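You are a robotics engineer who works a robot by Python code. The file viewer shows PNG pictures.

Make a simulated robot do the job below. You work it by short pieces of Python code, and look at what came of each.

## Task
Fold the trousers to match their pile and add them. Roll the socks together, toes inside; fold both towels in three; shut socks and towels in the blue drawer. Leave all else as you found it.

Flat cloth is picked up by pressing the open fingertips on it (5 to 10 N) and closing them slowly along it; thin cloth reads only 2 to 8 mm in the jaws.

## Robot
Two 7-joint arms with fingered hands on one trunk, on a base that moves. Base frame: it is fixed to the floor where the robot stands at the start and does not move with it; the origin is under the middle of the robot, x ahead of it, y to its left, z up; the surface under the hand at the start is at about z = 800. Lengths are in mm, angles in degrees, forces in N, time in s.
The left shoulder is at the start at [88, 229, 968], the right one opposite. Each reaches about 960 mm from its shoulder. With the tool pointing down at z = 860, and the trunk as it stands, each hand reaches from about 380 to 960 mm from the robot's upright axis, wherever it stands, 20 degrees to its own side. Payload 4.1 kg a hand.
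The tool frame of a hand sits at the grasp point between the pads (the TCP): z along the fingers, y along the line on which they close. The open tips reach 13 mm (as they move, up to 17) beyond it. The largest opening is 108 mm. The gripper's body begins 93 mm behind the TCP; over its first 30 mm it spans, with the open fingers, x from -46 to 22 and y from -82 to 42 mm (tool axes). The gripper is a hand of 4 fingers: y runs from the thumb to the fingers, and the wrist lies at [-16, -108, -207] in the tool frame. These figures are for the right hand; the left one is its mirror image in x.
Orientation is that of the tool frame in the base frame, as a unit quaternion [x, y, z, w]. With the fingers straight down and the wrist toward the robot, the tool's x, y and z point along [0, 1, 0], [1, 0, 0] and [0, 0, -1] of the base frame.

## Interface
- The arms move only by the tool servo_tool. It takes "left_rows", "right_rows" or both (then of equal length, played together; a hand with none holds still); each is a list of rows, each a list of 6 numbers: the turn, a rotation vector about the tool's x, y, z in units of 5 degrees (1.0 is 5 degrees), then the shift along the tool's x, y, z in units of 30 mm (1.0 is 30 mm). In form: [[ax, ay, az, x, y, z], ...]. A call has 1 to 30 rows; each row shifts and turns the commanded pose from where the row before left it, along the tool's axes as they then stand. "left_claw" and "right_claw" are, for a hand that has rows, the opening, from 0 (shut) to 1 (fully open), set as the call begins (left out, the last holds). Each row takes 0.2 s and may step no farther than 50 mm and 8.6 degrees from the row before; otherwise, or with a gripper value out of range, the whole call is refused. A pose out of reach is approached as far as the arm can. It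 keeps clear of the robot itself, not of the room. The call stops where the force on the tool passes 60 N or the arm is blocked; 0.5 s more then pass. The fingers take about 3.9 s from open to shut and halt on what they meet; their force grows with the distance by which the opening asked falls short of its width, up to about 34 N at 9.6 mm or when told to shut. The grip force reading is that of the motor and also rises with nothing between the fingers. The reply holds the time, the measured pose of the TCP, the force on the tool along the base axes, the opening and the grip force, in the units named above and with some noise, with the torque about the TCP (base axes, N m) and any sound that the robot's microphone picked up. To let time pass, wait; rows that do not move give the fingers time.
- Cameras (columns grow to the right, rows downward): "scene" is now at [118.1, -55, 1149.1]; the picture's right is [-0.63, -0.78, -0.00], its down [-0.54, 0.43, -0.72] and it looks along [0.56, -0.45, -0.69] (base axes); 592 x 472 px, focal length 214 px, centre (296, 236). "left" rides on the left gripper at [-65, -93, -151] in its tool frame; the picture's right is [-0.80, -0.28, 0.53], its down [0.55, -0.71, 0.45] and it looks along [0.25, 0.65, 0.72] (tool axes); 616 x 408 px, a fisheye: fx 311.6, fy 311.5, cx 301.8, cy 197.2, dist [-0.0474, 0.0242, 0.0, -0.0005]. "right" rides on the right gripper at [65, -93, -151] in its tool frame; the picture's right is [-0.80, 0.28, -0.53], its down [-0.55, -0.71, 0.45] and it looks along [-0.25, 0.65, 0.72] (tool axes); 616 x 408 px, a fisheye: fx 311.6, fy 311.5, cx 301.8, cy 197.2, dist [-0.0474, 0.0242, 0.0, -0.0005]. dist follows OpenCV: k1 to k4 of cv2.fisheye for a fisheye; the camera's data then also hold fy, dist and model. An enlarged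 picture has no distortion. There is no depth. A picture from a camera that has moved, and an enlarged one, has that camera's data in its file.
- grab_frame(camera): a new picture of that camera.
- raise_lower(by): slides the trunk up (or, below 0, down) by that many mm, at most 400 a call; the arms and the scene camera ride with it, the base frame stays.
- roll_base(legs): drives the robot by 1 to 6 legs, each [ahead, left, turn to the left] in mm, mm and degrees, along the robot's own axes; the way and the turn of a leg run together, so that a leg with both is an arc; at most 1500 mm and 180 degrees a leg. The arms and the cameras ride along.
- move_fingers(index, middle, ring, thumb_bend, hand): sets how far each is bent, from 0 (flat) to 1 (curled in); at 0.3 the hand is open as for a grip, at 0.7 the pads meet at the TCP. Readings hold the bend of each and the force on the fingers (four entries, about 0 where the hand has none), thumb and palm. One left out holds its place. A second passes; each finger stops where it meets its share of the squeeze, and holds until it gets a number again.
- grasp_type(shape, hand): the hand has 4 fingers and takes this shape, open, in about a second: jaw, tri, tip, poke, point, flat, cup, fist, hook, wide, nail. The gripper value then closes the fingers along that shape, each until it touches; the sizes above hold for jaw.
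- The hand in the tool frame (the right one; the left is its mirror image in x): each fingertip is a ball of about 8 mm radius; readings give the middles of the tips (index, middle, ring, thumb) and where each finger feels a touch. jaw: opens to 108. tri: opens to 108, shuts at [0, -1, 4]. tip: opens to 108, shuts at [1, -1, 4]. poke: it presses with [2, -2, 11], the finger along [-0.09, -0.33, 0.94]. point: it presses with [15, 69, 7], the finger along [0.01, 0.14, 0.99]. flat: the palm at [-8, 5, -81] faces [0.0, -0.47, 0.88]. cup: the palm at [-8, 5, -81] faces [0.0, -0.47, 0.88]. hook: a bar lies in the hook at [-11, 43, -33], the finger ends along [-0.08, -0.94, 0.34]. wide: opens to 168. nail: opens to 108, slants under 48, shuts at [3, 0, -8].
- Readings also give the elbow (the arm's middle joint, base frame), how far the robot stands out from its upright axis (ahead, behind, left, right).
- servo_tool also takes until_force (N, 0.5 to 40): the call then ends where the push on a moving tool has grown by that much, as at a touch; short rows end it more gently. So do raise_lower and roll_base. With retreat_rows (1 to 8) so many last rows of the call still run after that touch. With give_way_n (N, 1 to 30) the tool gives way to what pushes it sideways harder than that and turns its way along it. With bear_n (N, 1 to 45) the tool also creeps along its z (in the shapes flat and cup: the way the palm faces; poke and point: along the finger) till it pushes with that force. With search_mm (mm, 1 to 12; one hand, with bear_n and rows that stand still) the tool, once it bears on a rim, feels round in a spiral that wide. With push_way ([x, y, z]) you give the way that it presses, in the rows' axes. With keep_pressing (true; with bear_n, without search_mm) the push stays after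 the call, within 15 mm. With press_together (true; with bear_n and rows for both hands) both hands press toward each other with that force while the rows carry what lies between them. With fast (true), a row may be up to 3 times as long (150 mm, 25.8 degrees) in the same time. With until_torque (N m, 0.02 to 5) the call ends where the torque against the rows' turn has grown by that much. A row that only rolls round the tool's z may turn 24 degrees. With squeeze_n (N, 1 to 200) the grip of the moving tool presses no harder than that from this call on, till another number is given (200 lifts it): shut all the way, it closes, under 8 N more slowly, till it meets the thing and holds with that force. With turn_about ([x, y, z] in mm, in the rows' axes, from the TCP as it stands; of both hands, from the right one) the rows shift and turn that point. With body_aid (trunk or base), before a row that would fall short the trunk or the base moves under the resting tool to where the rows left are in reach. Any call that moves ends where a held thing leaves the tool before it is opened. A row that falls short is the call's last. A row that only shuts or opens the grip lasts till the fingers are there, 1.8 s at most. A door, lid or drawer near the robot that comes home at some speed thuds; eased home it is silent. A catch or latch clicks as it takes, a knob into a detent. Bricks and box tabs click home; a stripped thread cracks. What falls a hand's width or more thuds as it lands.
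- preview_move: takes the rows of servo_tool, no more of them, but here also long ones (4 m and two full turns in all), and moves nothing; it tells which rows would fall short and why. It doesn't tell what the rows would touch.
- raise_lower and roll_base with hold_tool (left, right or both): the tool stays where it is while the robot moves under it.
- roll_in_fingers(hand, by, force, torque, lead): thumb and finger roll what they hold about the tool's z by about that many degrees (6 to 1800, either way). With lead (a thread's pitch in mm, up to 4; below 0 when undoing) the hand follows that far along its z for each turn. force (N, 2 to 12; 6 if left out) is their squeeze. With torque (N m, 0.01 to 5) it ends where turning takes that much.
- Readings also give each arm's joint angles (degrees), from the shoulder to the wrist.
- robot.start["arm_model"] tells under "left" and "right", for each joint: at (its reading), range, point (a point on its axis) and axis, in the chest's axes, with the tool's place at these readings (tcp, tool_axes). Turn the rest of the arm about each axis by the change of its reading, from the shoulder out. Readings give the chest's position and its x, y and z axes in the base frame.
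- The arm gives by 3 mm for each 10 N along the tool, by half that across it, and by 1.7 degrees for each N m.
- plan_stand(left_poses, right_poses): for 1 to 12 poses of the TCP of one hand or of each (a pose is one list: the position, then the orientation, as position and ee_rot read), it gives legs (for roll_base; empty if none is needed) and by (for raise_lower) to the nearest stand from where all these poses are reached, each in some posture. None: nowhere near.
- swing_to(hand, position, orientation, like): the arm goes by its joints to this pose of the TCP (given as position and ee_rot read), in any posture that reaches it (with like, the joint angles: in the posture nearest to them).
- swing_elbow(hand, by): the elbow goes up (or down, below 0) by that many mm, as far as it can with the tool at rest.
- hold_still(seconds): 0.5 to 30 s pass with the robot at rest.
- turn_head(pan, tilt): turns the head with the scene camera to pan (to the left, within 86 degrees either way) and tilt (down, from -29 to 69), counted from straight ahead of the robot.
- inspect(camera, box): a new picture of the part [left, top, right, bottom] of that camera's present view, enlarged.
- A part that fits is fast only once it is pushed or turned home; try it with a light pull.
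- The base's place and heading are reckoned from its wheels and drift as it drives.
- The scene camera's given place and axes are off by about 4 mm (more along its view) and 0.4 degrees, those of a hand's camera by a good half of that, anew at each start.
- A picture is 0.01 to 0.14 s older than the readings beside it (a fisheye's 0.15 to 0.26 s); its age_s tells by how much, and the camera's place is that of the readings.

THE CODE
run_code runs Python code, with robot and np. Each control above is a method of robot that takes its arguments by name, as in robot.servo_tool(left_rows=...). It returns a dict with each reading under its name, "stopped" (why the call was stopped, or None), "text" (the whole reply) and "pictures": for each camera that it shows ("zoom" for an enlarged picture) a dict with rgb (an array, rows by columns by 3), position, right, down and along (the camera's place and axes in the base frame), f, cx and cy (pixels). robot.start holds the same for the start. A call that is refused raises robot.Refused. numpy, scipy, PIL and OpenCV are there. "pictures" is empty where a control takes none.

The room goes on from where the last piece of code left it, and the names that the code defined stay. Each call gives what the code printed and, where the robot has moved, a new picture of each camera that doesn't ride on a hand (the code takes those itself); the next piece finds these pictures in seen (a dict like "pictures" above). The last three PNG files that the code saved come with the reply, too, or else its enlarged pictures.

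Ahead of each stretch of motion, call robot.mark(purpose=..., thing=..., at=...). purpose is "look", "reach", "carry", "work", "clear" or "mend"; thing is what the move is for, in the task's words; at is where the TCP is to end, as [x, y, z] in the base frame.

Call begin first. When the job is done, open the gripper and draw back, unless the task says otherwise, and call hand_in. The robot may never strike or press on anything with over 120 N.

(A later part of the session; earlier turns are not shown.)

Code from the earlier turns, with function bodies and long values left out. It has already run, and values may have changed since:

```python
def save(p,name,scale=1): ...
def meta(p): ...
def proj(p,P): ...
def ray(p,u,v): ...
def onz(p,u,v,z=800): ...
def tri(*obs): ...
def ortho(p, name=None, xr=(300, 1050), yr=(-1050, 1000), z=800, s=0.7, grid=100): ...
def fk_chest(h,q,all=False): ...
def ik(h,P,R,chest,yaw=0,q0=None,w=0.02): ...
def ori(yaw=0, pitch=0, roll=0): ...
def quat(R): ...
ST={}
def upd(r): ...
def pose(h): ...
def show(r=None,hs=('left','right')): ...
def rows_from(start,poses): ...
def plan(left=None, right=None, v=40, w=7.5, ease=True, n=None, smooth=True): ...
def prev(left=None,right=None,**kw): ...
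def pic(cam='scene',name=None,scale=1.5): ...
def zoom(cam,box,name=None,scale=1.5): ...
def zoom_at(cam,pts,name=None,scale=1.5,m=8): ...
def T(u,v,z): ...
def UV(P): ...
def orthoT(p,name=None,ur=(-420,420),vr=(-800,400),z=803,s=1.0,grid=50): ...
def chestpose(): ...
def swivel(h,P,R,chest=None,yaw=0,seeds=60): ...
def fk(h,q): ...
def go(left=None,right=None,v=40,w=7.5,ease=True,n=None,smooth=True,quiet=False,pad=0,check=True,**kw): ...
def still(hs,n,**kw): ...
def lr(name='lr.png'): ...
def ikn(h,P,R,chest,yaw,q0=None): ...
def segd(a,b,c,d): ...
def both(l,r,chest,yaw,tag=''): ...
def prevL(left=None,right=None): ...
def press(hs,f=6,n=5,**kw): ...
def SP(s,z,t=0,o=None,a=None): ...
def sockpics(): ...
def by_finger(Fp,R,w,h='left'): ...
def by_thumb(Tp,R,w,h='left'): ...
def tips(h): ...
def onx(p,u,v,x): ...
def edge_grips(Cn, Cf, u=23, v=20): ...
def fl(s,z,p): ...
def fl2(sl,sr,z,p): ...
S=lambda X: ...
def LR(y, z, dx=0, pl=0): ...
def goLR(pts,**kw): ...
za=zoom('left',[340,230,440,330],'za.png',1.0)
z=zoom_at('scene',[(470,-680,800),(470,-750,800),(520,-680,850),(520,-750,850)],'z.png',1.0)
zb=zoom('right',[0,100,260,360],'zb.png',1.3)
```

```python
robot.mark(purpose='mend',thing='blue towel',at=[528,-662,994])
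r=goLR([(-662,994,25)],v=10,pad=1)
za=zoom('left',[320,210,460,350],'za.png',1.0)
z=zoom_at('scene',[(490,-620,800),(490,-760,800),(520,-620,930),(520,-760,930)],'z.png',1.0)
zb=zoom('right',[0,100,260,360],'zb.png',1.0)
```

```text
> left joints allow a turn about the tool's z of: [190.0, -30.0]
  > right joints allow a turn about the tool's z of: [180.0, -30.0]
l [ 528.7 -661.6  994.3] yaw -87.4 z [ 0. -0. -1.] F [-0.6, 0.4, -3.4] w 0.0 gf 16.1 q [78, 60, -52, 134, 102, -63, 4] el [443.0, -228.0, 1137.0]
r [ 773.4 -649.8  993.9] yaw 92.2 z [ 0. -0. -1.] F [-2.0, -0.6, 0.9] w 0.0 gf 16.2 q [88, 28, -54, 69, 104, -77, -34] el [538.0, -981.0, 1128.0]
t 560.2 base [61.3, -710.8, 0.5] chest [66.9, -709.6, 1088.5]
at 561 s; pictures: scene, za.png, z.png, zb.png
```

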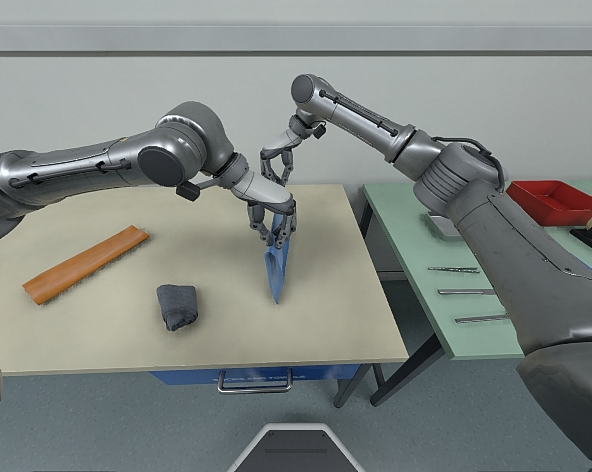

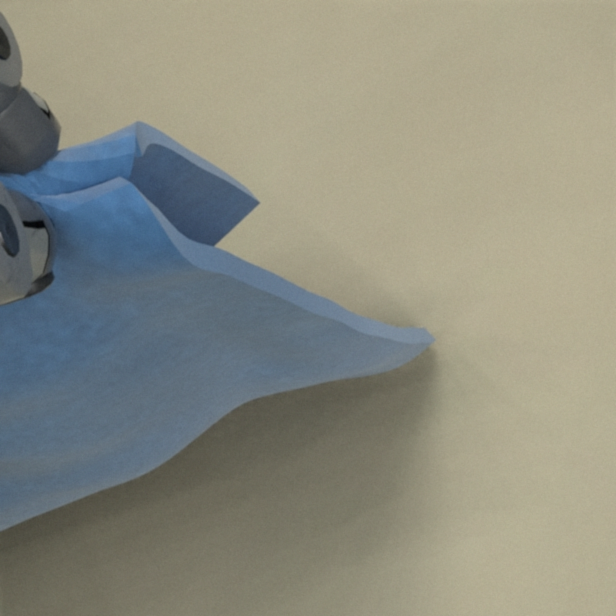

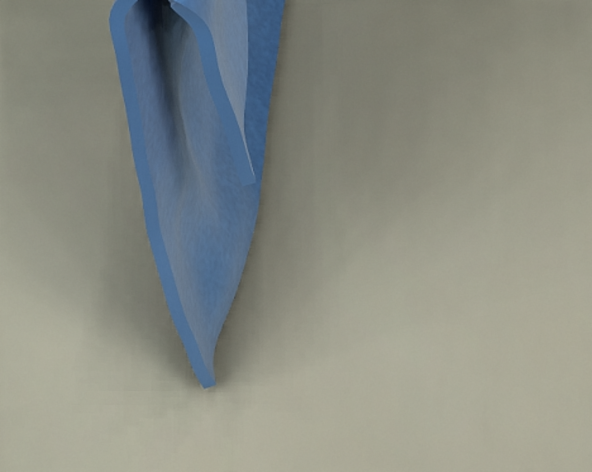

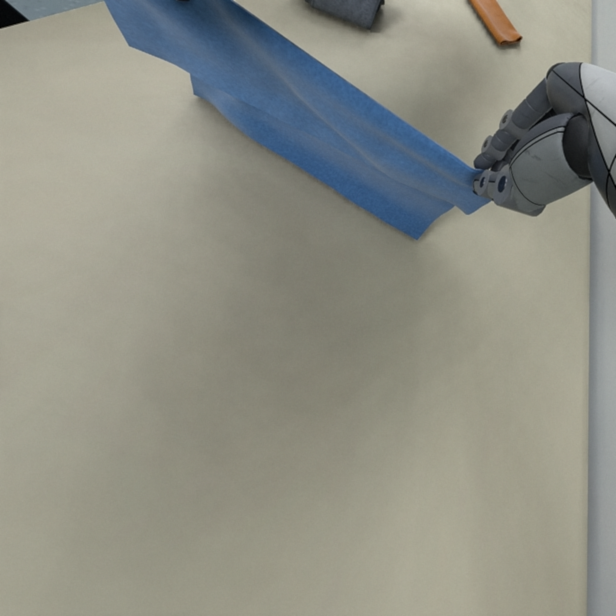

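```python
robot.mark(purpose='work',thing='blue towel',at=[530,-612,975])
r=goLR([(-640,989,27),(-612,975,28)],v=10,pad=1)
za=zoom('left',[320,210,460,350],'za.png',1.0)
z=zoom_at('scene',[(490,-560,800),(490,-720,800),(520,-560,930),(520,-720,930)],'z.png',1.0)
zb=zoom('right',[0,100,260,360],'zb.png',1.0)
```

```text
> left joints allow a turn about the tool's z of: [190.0, -30.0]
  > right joints allow a turn about the tool's z of: [160.0, -20.0]
l [ 530.1 -612.   975. ] yaw -87.4 z [-0.01  0.   -1.  ] F [-1.1, -0.2, -2.6] w 0.0 gf 16.0 q [73, 67, -51, 135, 105, -62, -4] el [408.0, -192.0, 1128.0]
r [ 774.6 -601.5  974.8] yaw 92.7 z [ 0. -0. -1.] F [-0.2, -0.4, -1.3] w 0.0 gf 16.8 q [89, 21, -55, 63, 102, -75, -34] el [540.0, -936.0, 1120.0]
t 562.8 base [61.3, -710.8, 0.5] chest [66.8, -709.2, 1088.5]
at 564 s; pictures: scene, za.png, z.png, zb.png
```

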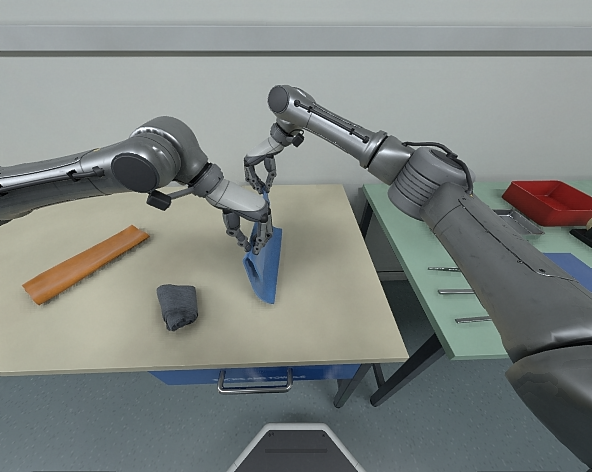

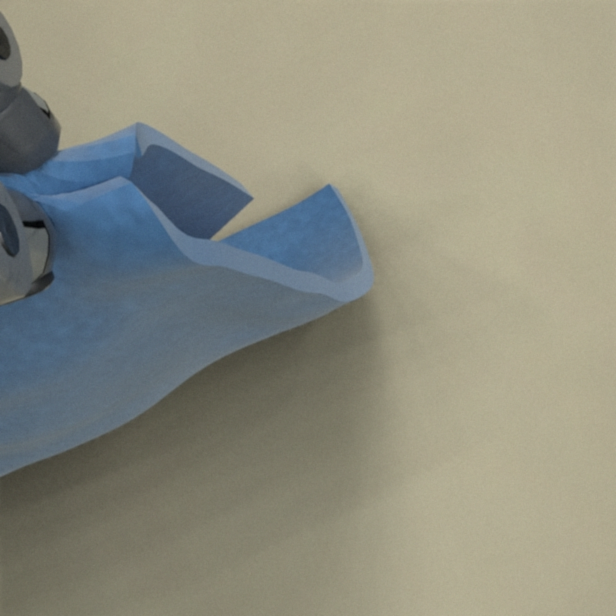

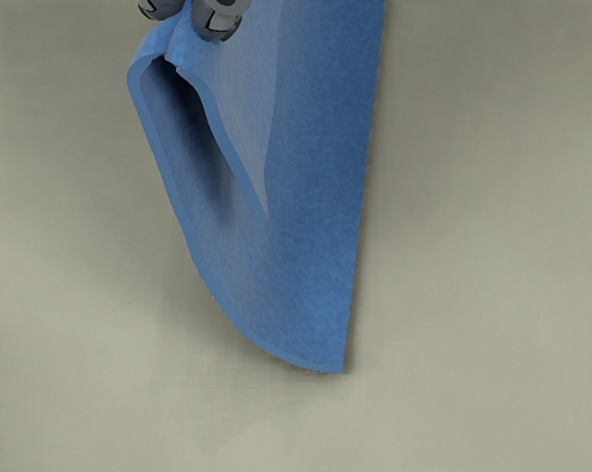

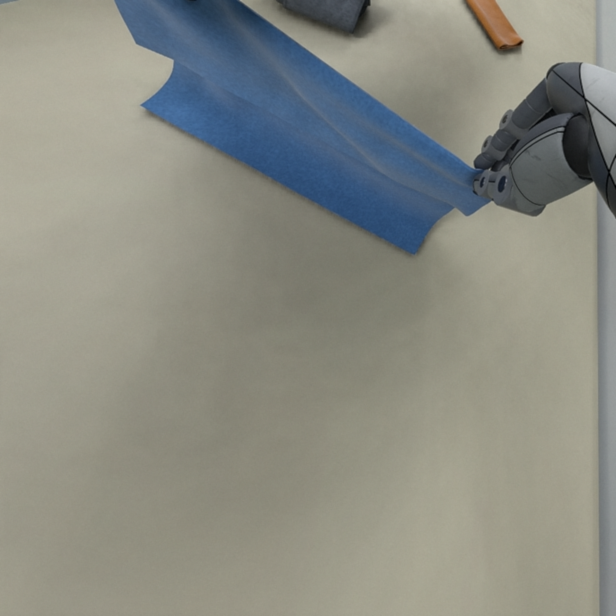

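```python
print(onz(z,342,372,803),onz(zb,141,105,803),onz(zb,415,254,803))
r=goLR([(-580,945,28),(-545,903,28)],v=16,pad=1)
za=zoom('left',[300,170,480,350],'za.png',1.0)
z=zoom_at('scene',[(490,-500,800),(490,-700,800),(520,-500,930),(520,-700,930)],'z.png',1.3)
zb=zoom('right',[0,60,320,380],'zb.png',1.2)
```

```text
[ 492.97659313 -648.35321961  803.        ] [ 494.13186021 -651.11702872  803.        ] [ 793.06826791 -653.88304694  803.        ]
  > left joints allow a turn about the tool's z of: [190.0, -20.0]
  > right joints allow a turn about the tool's z of: [140.0, -10.0]
l [ 526.7 -545.5  902.9] yaw -87.9 z [ 0.  0. -1.] F [-1.1, -2.0, -2.1] w 0.0 gf 16.4 q [61, 75, -52, 137, 103, -57, -16] el [351.0, -148.0, 1105.0]
r [ 771.  -533.5  902.8] yaw 92.3 z [-0.  0. -1.] F [-1.9, -0.6, 0.1] w 0.0 gf 15.7 q [87, 11, -58, 54, 99, -69, -37] el [533.0, -875.0, 1088.0]
t 566.5 base [61.3, -710.8, 0.5] chest [66.6, -708.5, 1088.4]
at 566 s; pictures: scene, za.png, z.png, zb.png
```

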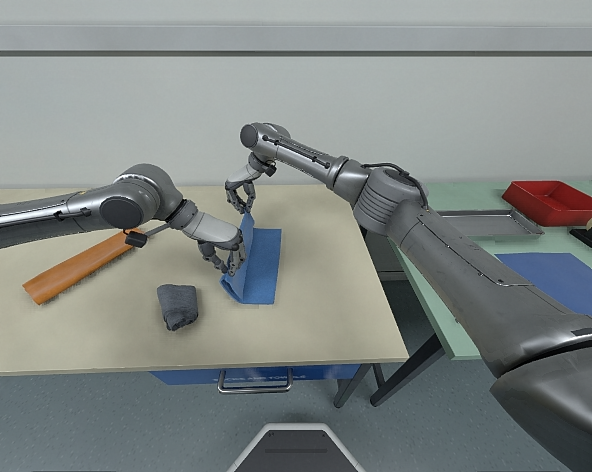

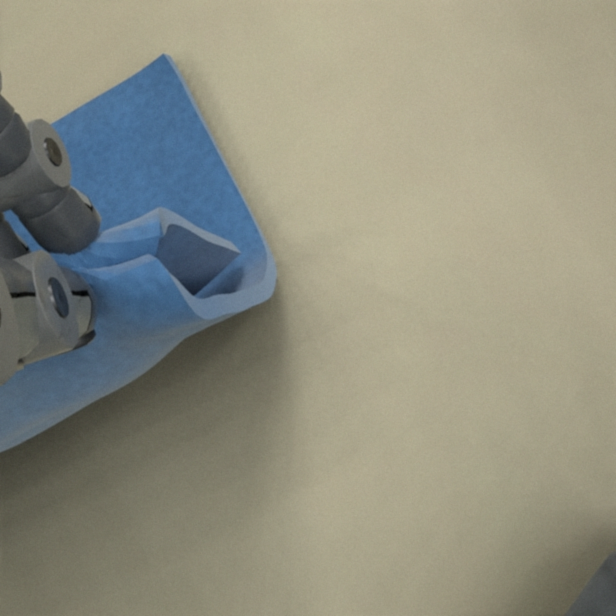

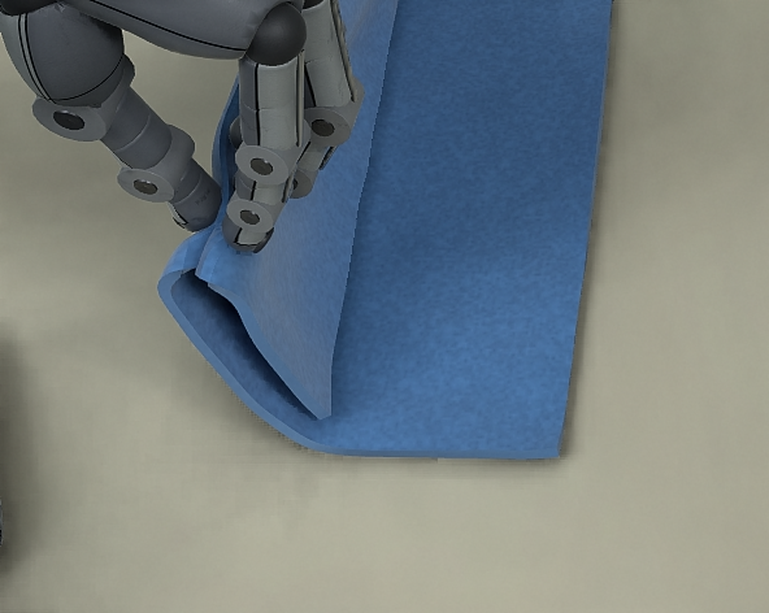

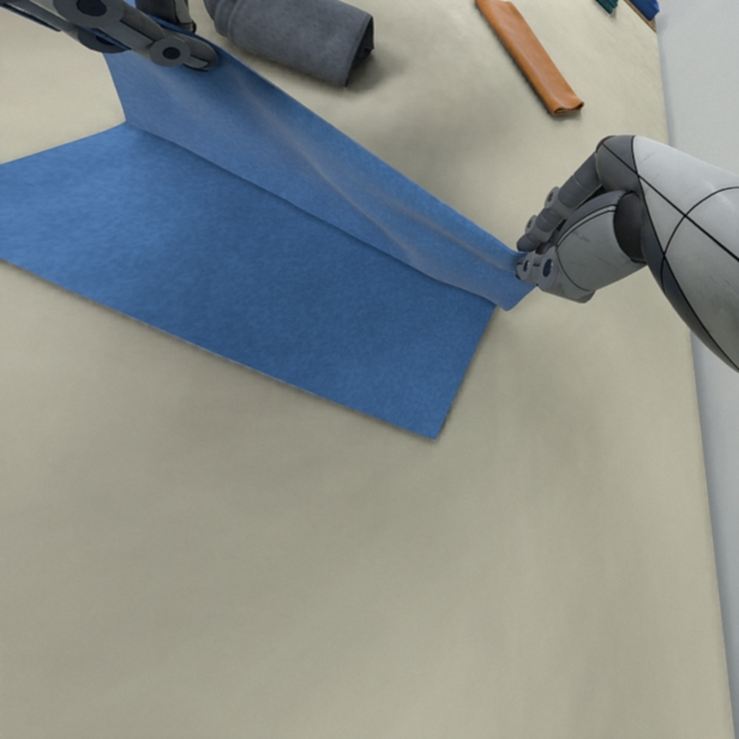

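```python
print('delta near',tri((z,322/1.3,417/1.3),(za,240,253)))
print('alpha near',onz(z,558/1.3,456/1.3,803),onz(za,165,55,803))
print('alpha far',onz(zb,437/1.2,439/1.2,803))
zf=zoom_at('scene',[(800,-480,800),(800,-680,800),(770,-480,930),(770,-680,930),(700,-600,800)],'zf.png',1.5)
print(onx(zb,508/1.2,311/1.2,795),onx(zb,508/1.2,311/1.2,800))
```

```text
delta near (array([ 498.79453372, -562.58022074,  812.38814373]), [1.974572079998284, 1.974572079998366])
alpha near [ 492.30348806 -645.87454136  803.        ] [ 489.91257414 -647.89277082  803.        ]
alpha far [ 792.9129408  -651.10004698  803.        ]
[ 795.         -558.29509279  833.93805652] [ 800.         -554.06812069  820.92967733]
at 566 s; pictures: zf.png
```

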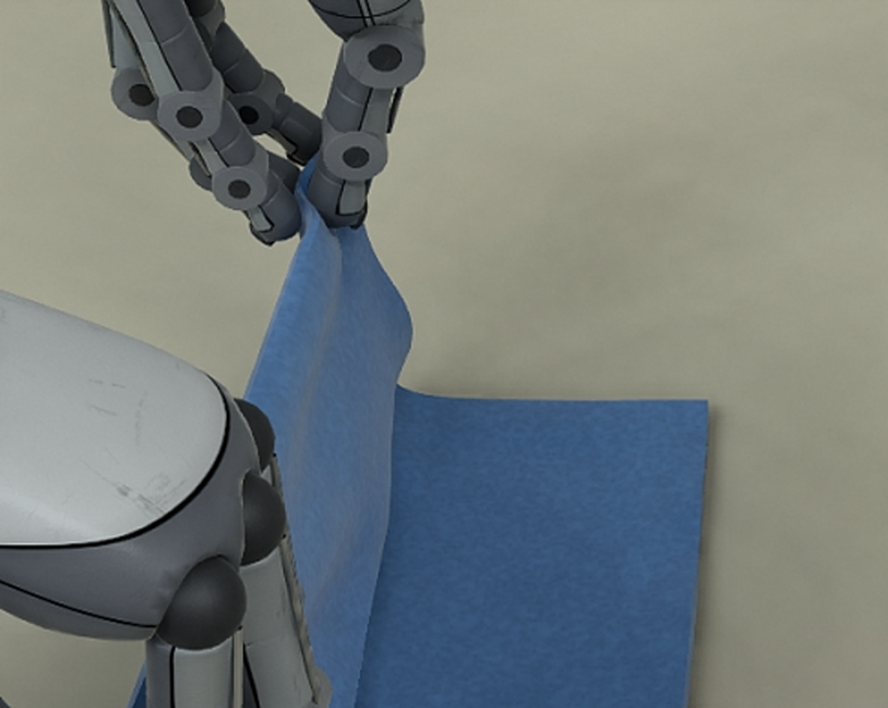

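```python
def oL(p): return ori(-90,-p,0)
def oR(p): return ori(90,p,0)
robot.mark(purpose='work',thing='blue towel',at=[520,-588,858])
r=go(left=[((523,-541,895),oL(0)),((521,-555,881),oL(4)),((520,-586,858),oL(9))],
     right=[((767,-535,890),oR(0)),((765,-552,877),oR(4)),((764,-587,856),oR(9))],v=10,pad=1)
za=zoom('left',[300,190,480,370],'za.png',1.0)
z=zoom_at('scene',[(490,-500,800),(490,-700,800),(520,-500,900),(520,-700,900)],'z.png',1.3)
zb=zoom('right',[0,60,340,400],'zb.png',1.2)
```

```text
> left joints allow a turn about the tool's z of: [190.0, -20.0]
  > right joints allow a turn about the tool's z of: [170.0, -30.0]
l [ 520.  -586.3  857.9] yaw -89.5 z [-0.    0.15 -0.99] F [0.1, -0.6, -1.9] w 0.0 gf 15.9 q [64, 64, -60, 138, 89, -64, -5] el [407.0, -191.0, 1072.0]
r [ 764.  -587.2  856.7] yaw 90.0 z [ 0.    0.15 -0.99] F [-0.2, -1.2, 0.6] w 0.0 gf 16.2 q [76, 22, -57, 71, 98, -60, -35] el [532.0, -969.0, 1032.0]
t 569.2 base [61.3, -710.8, 0.5] chest [66.7, -709.2, 1086.8]
at 569 s; pictures: scene, za.png, z.png, zb.png
```

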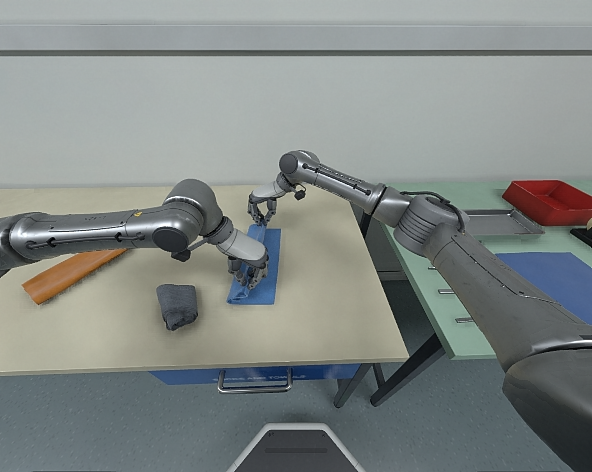

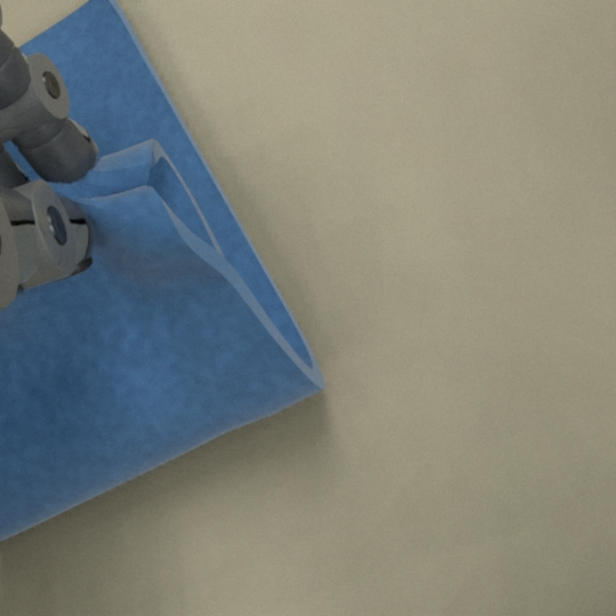

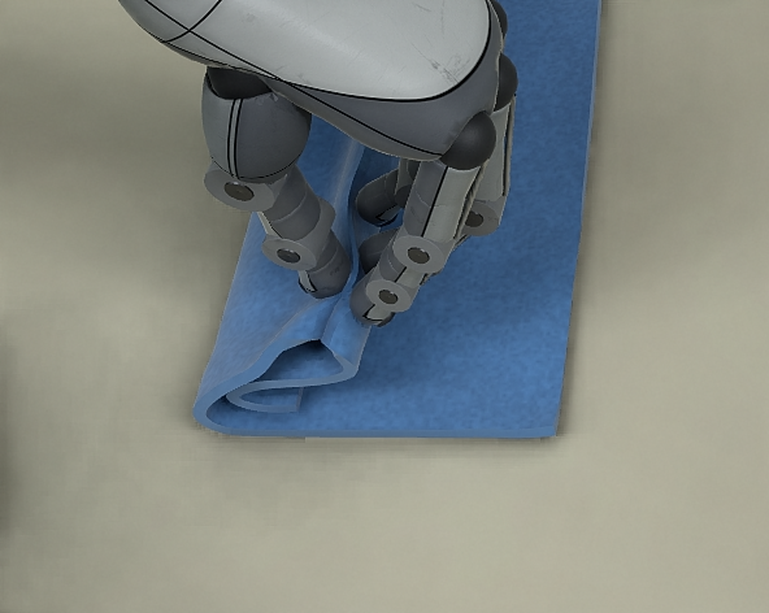

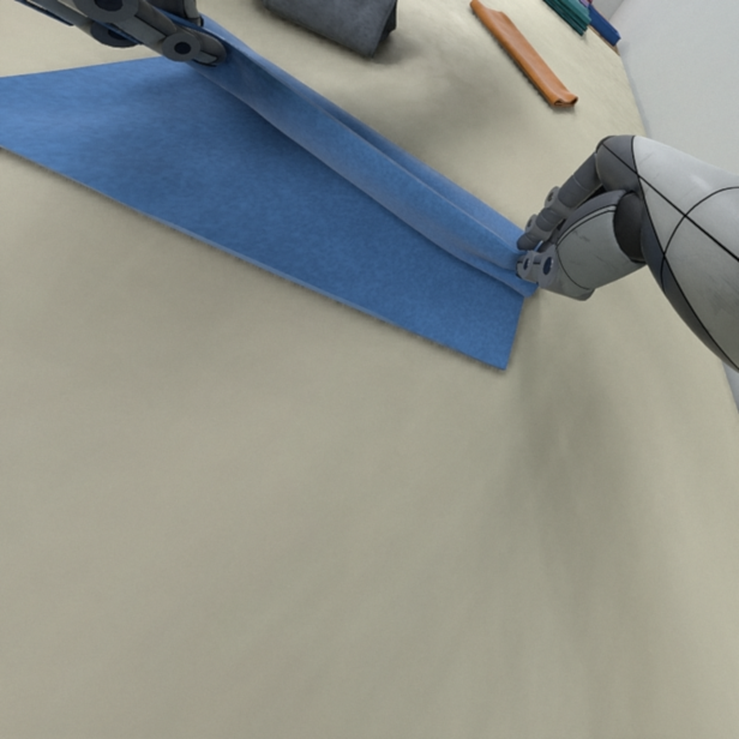

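```python
r=go(left=[((519.5,-602,863),oL(11)),((519.5,-616,863),oL(13))],
     right=[((764,-604,861),oR(11)),((764,-619,861),oR(13))],v=8,pad=1)
za=zoom('left',[300,190,480,370],'za.png',1.0)
z=zoom_at('scene',[(490,-500,800),(490,-700,800),(520,-500,900),(520,-700,900)],'z.png',1.3)
zb=zoom('right',[0,60,340,400],'zb.png',1.2)
```

```text
> left joints allow a turn about the tool's z of: [200.0, -30.0]
  > right joints allow a turn about the tool's z of: [190.0, -40.0]
l [ 519.4 -616.2  863.2] yaw -90.1 z [-0.    0.23 -0.97] F [0.2, -0.3, -1.3] w 0.0 gf 15.9 q [69, 58, -64, 136, 87, -69, 1] el [442.0, -227.0, 1077.0]
r [ 764.1 -619.4  860.4] yaw 89.9 z [ 0.    0.23 -0.97] F [-1.3, -0.6, -0.5] w 0.0 gf 15.7 q [72, 27, -54, 76, 101, -59, -38] el [524.0, -1007.0, 1018.0]
t 571.1 base [61.3, -710.8, 0.5] chest [66.7, -709.6, 1087.9]
at 571 s; pictures: scene, za.png, z.png, zb.png
```

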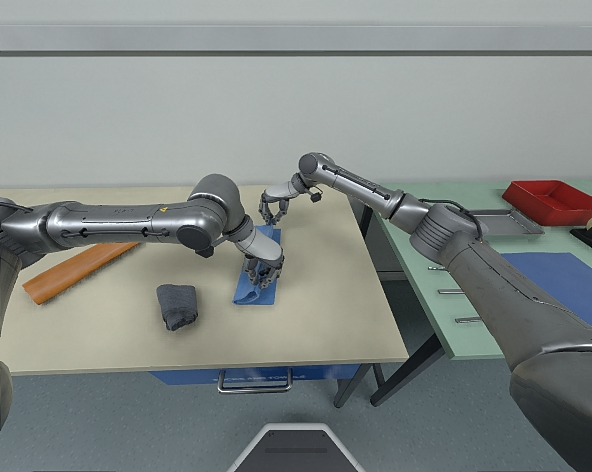

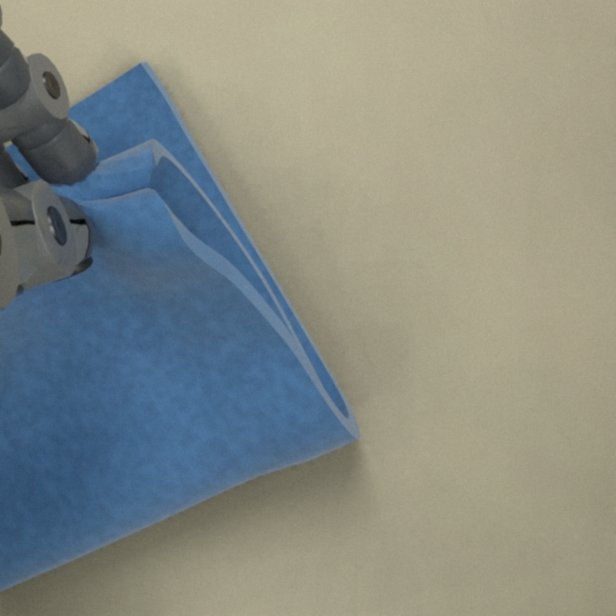

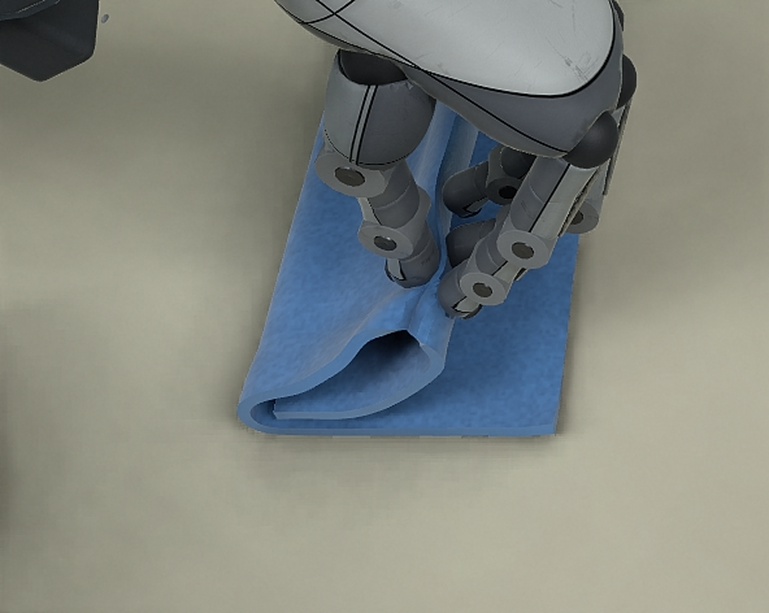

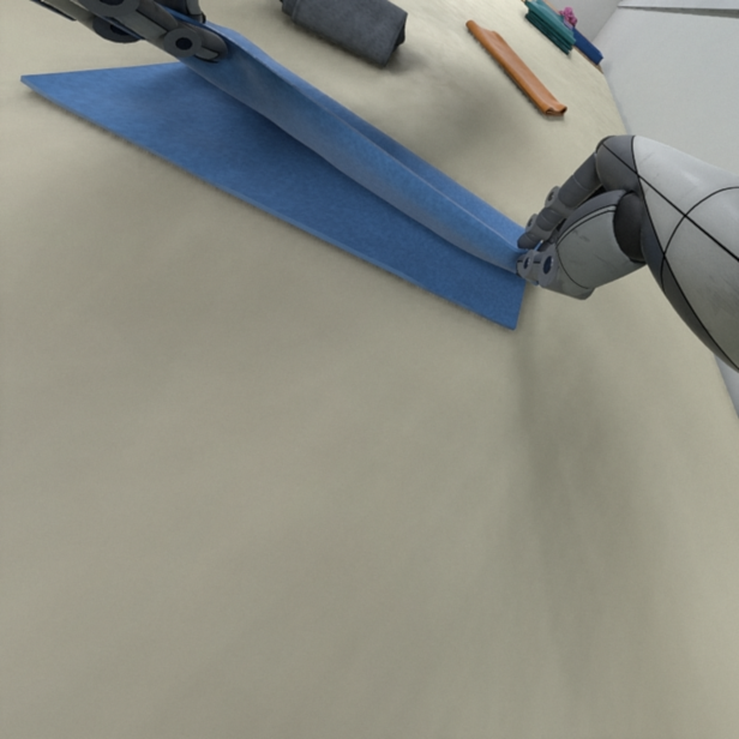

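```python
robot.mark(purpose='work',thing='blue towel',at=[519.5,-635,823])
r=go(left=[((519.5,-629,849),oL(15)),((519.5,-634,834),oL(16)),((519.5,-635,823),oL(16))],
     right=[((764,-633,848),oR(15)),((764,-638,834),oR(16)),((764,-639,823),oR(16))],v=9,pad=1)
print(tips('left'),tips('right'))
za=zoom('left',[280,190,480,390],'za.png',1.0)
z=zoom_at('scene',[(490,-520,800),(490,-680,800),(520,-520,870),(520,-680,870)],'z.png',1.3)
zb=zoom('right',[0,60,340,400],'zb.png',1.2)
```

```text
> left joints allow a turn about the tool's z of: [200.0, -140.0]
  > right joints allow a turn about the tool's z of: [200.0, -40.0]
l [ 519.6 -635.4  823.2] yaw -90.0 z [ 0.    0.28 -0.96] F [1.2, 0.1, -2.1] w 0.0 gf 15.7 q [68, 52, -69, 134, 79, -70, 4] el [459.0, -252.0, 1050.0]
r [ 764.3 -639.3  824.1] yaw 90.1 z [-0.    0.27 -0.96] F [-0.3, 0.5, 1.9] w 0.0 gf 15.7 q [67, 27, -52, 75, 102, -58, -44] el [513.0, -1021.0, 989.0]
t 573.2 base [61.3, -710.8, 0.5] chest [66.4, -710.0, 1087.9]
[[ 510.3 -638.6  816.5]
 [ 528.6 -636.6  816.9]
 [ 545.9 -636.6  821.6]
 [ 519.5 -623.4  822.4]] [[ 757.1 -631.   820.9]
 [ 774.3 -632.2  820.8]
 [ 792.8 -639.5  824.7]
 [ 762.9 -647.7  818.5]]
at 573 s; pictures: scene, za.png, z.png, zb.png
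```

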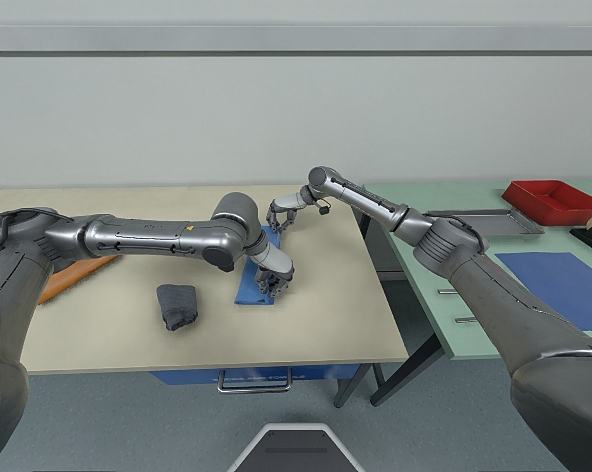

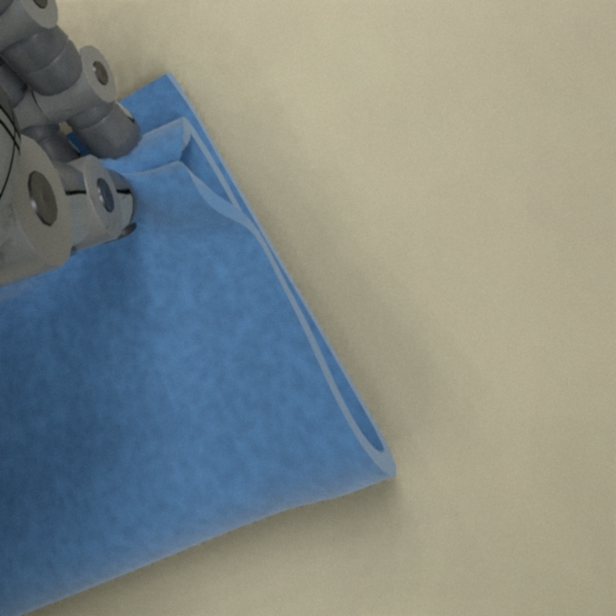

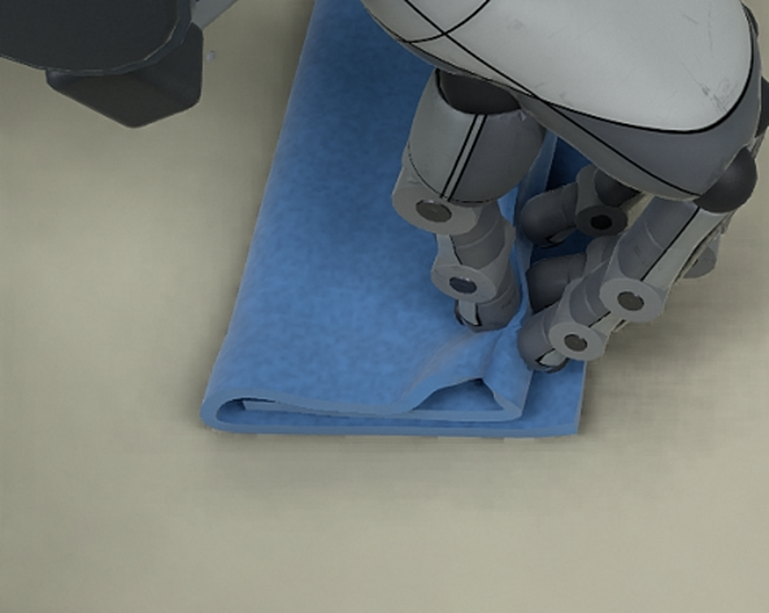

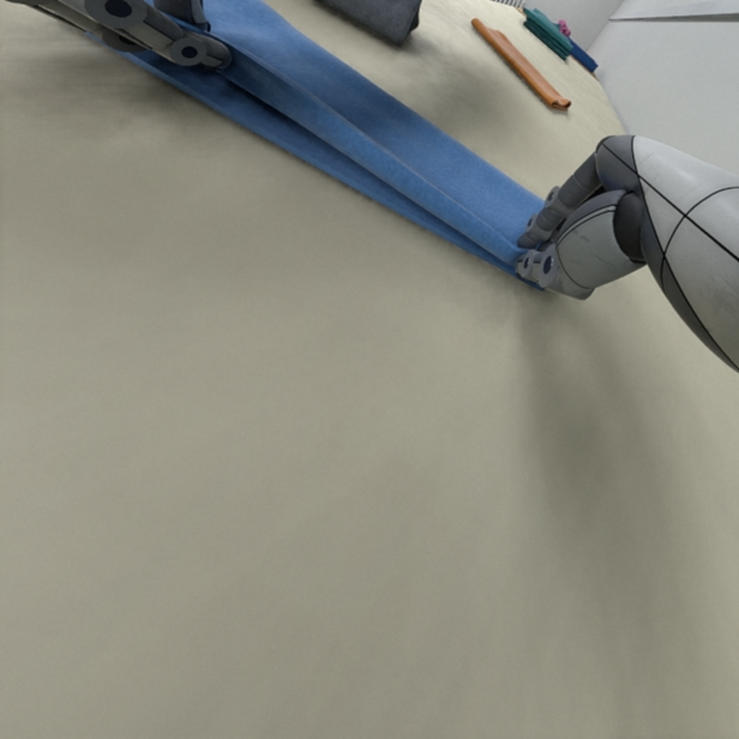

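```python
robot.mark(purpose='clear',thing='blue towel',at=[519.5,-655,880])
r=go(left=[((519.5,-637,823),oL(16)),((519.5,-646,827),oL(16))],right=[((764,-641,824),oR(16)),((764,-650,827),oR(16))],n=6,ease=False,pad=1,left_claw=0.2,right_claw=0.2,quiet=True)
r=go(left=[((519.5,-652,845),oL(14)),((519.5,-656,885),oL(8))],right=[((764,-656,845),oR(14)),((764,-660,885),oR(8))],v=18)
za=zoom('left',[200,190,480,408],'za.png',1.2)
z=zoom_at('scene',[(470,-500,800),(470,-700,800),(820,-500,800),(820,-700,800)],'z.png',1.5)
zb=zoom('right',[0,60,340,400],'zb.png',1.2)
```

```text
> left joints allow a turn about the tool's z of: [200.0, -30.0]
  > right joints allow a turn about the tool's z of: [200.0, -50.0]
l [ 519.6 -655.7  884.9] yaw -90.2 z [-0.01  0.14 -0.99] F [-0.3, -1.0, -2.4] w 22.2 gf 0.2 q [70, 54, -61, 135, 88, -67, 4] el [456.0, -245.1, 1073.0]
r [ 763.9 -659.5  885.8] yaw 90.1 z [ 0.    0.14 -0.99] F [-0.7, -0.6, -0.9] w 22.6 gf 0.0 q [75, 31, -55, 79, 101, -64, -35] el [525.0, -1029.0, 1043.0]
t 576.6 base [61.3, -710.8, 0.5] chest [66.7, -709.8, 1086.5]
at 577 s; pictures: scene, za.png, z.png, zb.png
```

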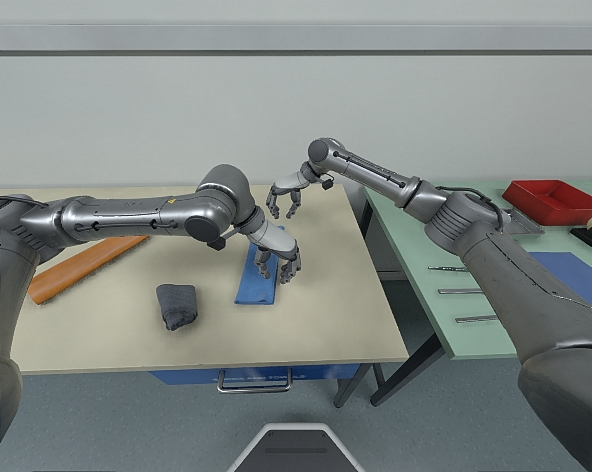

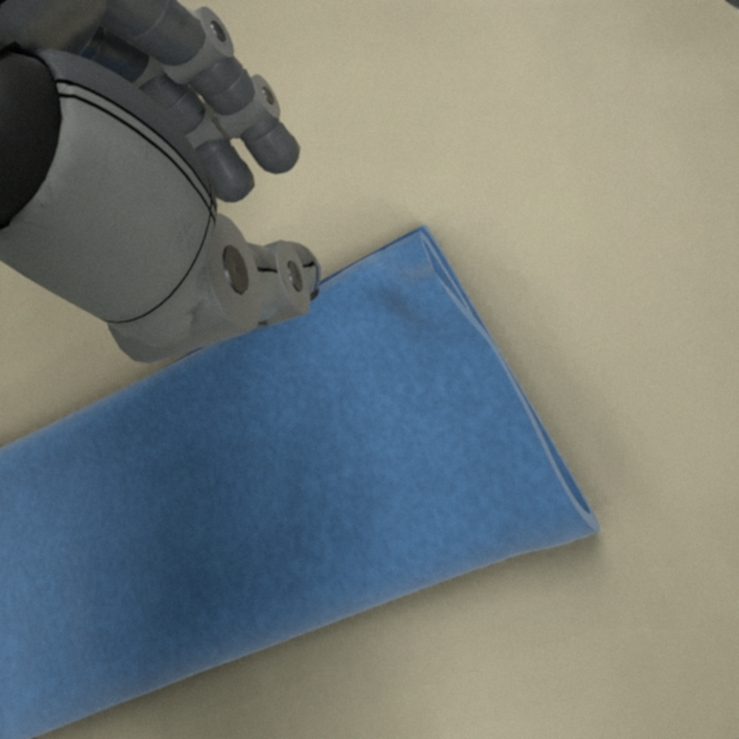

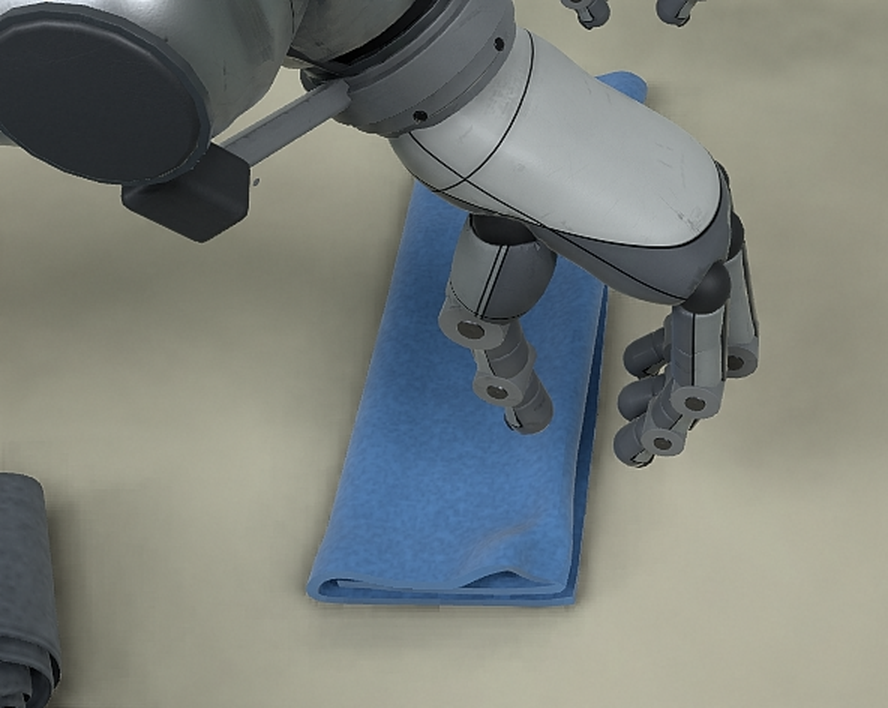

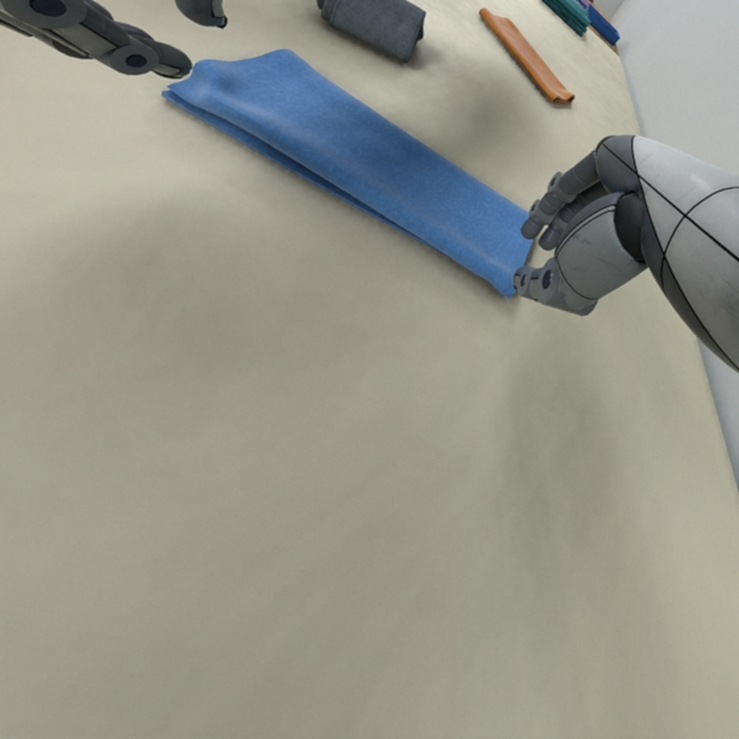

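```python
zd1=zoom('scene',[140,345,370,430],'zd1.png',1.8)
a=pic('left','a.png',1.6)
print(ST['stands out ahead, behind, left, right'] if 'stands out ahead, behind, left, right' in ST else [ (k,v) for k,v in ST.items() if 'stand' in k])
print([k for k in ST])
s0=robot.start['pictures']['scene']; save(s0,'s0.png',1.6)
```

```text
[('stands out', [770.0, 290.0, 530.0, 400.0])]
['stopped', 'time_s', 'left_position', 'left_ee_rot', 'left_wrist_force', 'left_ft_torque', 'left_grip_width', 'left_finger_force', 'left_shape', 'left_bend', 'left_finger forces', 'left_fingertips', 'left_joint angles', 'left_elbow', 'right_position', 'right_ee_rot', 'right_wrist_force', 'right_ft_torque', 'right_grip_width', 'right_finger_force', 'right_shape', 'right_bend', 'right_finger forces', 'right_fingertips', 'right_joint angles', 'right_elbow', 'trunk travel left (down, up)', 'robot x, y, heading', 'stands out', 'chest position', 'chest axes', 'head pan, tilt', 'arm_model', "left joints allow a turn about the tool's z of", "right joints allow a turn about the tool's z of", 'right hand out of reach, approached as far as the arm can', 'left_mean force', 'right_mean force', 'stopped in row 4 (right hand)', 'left_touch', 'right_touch', 'stopped in row 8 (left hand)', 'stopped in row 3 (left hand)']
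at 577 s; pictures: zd1.png, a.png, s0.png
```

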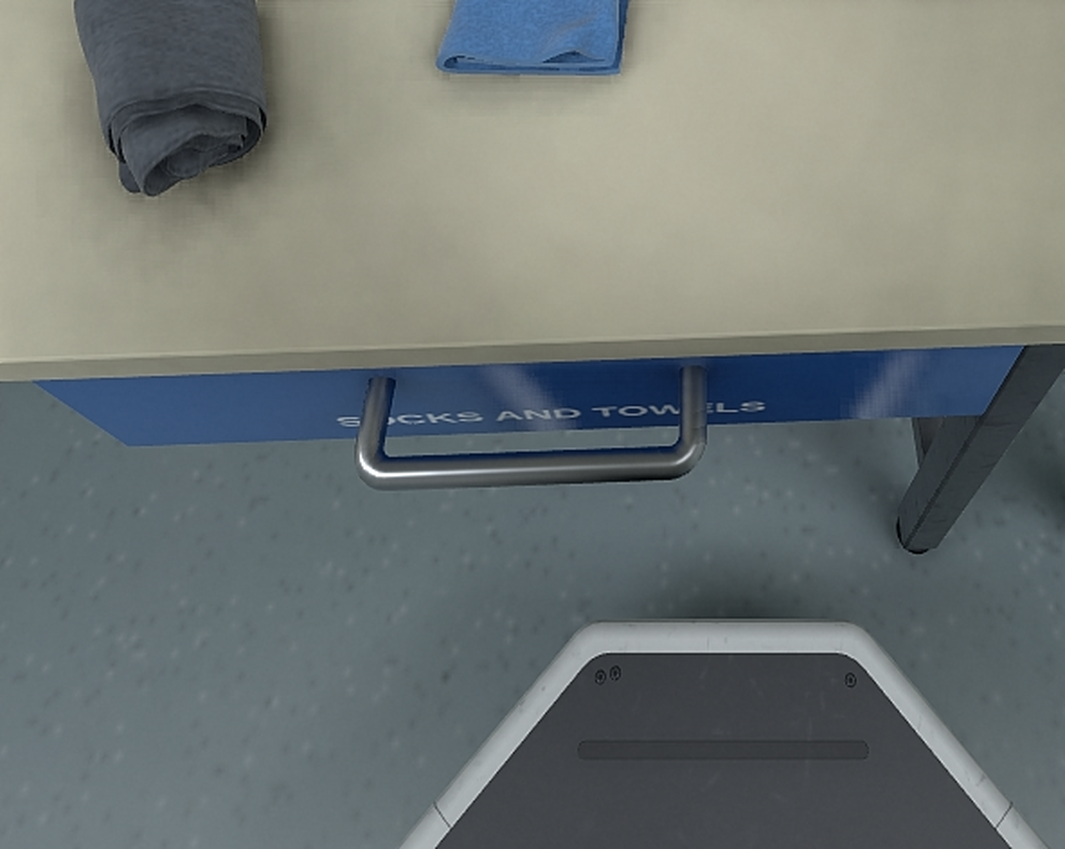

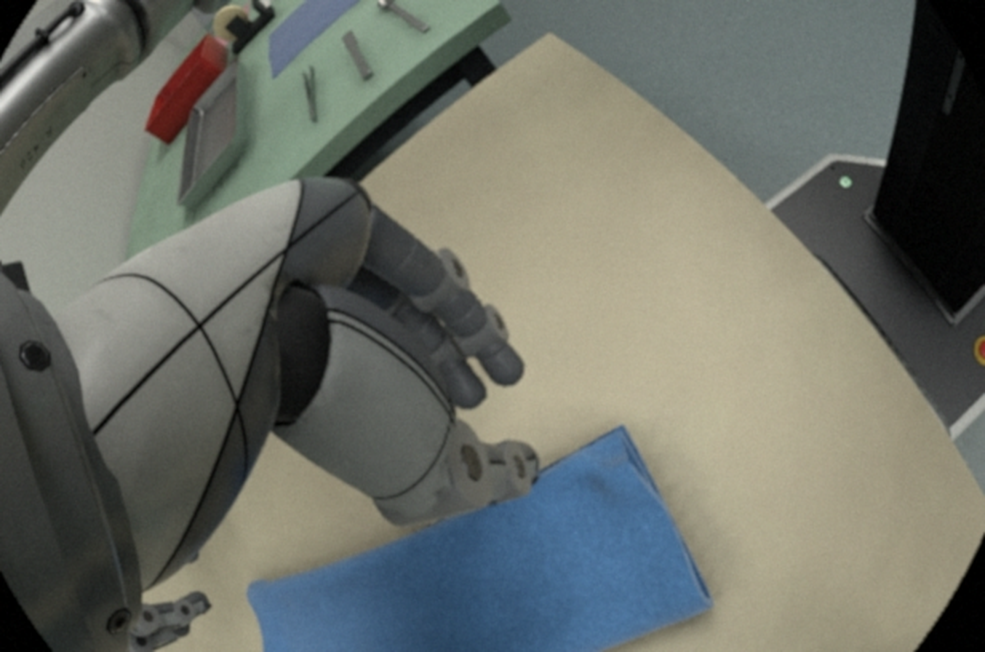

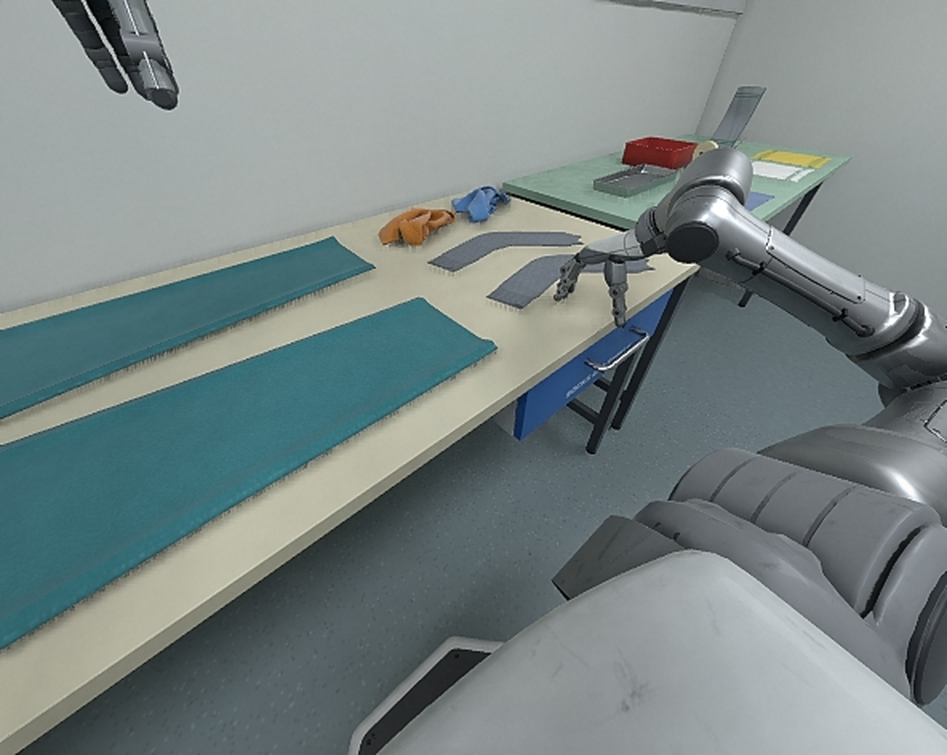

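```python
print('L post',tri((s0,586/1.6,362/1.6),(zd1,381/1.8,380/1.8)))
print('L bend',tri((s0,604/1.6,368/1.6),(zd1,372/1.8,470/1.8)))
print('R bend',tri((s0,646/1.6,335/1.6),(zd1,690/1.8,460/1.8)))
print('front BL',tri((s0,520/1.6,439/1.6),(zd1,128/1.8,446/1.8)))
print('edge',onz(zd1,10/1.8,361/1.8,800),onz(zd1,1050/1.8,325/1.8,800))
print(onz(zd1,985/1.8,415/1.8,630))
try:
    print(robot.start['text'])
except Exception as e: print(e)
```

```text
L post (array([ 365.11439737, -529.76887392,  720.42520508]), [2.2763471157945503, 2.2763471157945148])
L bend (array([ 328.15823754, -536.45180309,  725.30206495]), [4.835653363369082, 4.835653363369065])
R bend (array([ 335.01476069, -690.00685679,  724.53621844]), [5.650856560488908, 5.6508565604889895])
front BL (array([ 358.37006475, -363.00577226,  624.59824853]), [4.159900962247315, 4.1599009622472956])
edge [ 346.3828266  -385.56288656  800.        ] [ 366.78417261 -857.75795853  800.        ]
[ 374.0427787  -859.36030853  630.        ]
time_s: 0.0
left_position: [556.5, -88.3, 1128.6]
left_ee_rot: [0.707, 0.707, 0.0, -0.001]
left_wrist_force: [0.0, 0.0, 0.0]
left_ft_torque: [0.0, 0.0, 0.0]
left_grip_width: 107.6
left_finger_force: 0.1
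left_shape: jaw
left_bend: [0.3, 0.3, 0.3, 0.3]
left_finger forces: [0.0, 0.0, 0.0, 0.0, 0.0, 0.0]
left_fingertips: [[-9.0, 60.5, 3.8], [9.9, 62.0, 3.7], [28.1, 61.6, -0.2], [7.2, -60.7, 2.4]]
left_joint angles: [125.8, 32.6, -64.0, 67.0, -93.7, 101.6, -118.2]
left_elbow: [385.0, 232.0, 1211.0]
right_position: [400.3, -544.8, 817.2]
right_ee_rot: [0.706, 0.708, -0.001, -0.001]
right_wrist_force: [0.0, 0.0, 0.0]
right_ft_torque: [0.0, 0.0, 0.0]
right_grip_width: 108.0
right_finger_force: 0.0
right_shape: jaw
right_bend: [0.3, 0.3, 0.3, 0.3]
right_finger forces: [0.0, 0.1, 0.1, 0.0, 0.0, 0.0]
right_fingertips: [[9.0, 61.4, 4.4], [-11.0, 62.0, 3.9], [-28.1, 62.8, -0.4], [-6.4, -60.5, 2.2]]
right_joint angles: [-33.0, 76.3, 51.9, 133.6, 81.1, -77.3, 25.5]
right_elbow: [-21.0, -611.0, 889.0]
trunk travel left (down, up): [-442.0, 498.0]
robot x, y, heading: [-0.9, -0.2, -0.0]
stands out: [640.0, 290.0, 310.0, 680.0]
chest position: [2.5, -2.2, 934.8]
chest axes: [[1.0, 0.0, -0.0027], [0.0, 1.0, 0.0024], [0.0027, -0.0024, 1.0]]
head pan, tilt: [-38.8, 43.4]
at 577 s; pictures: none, as the robot has not moved
```

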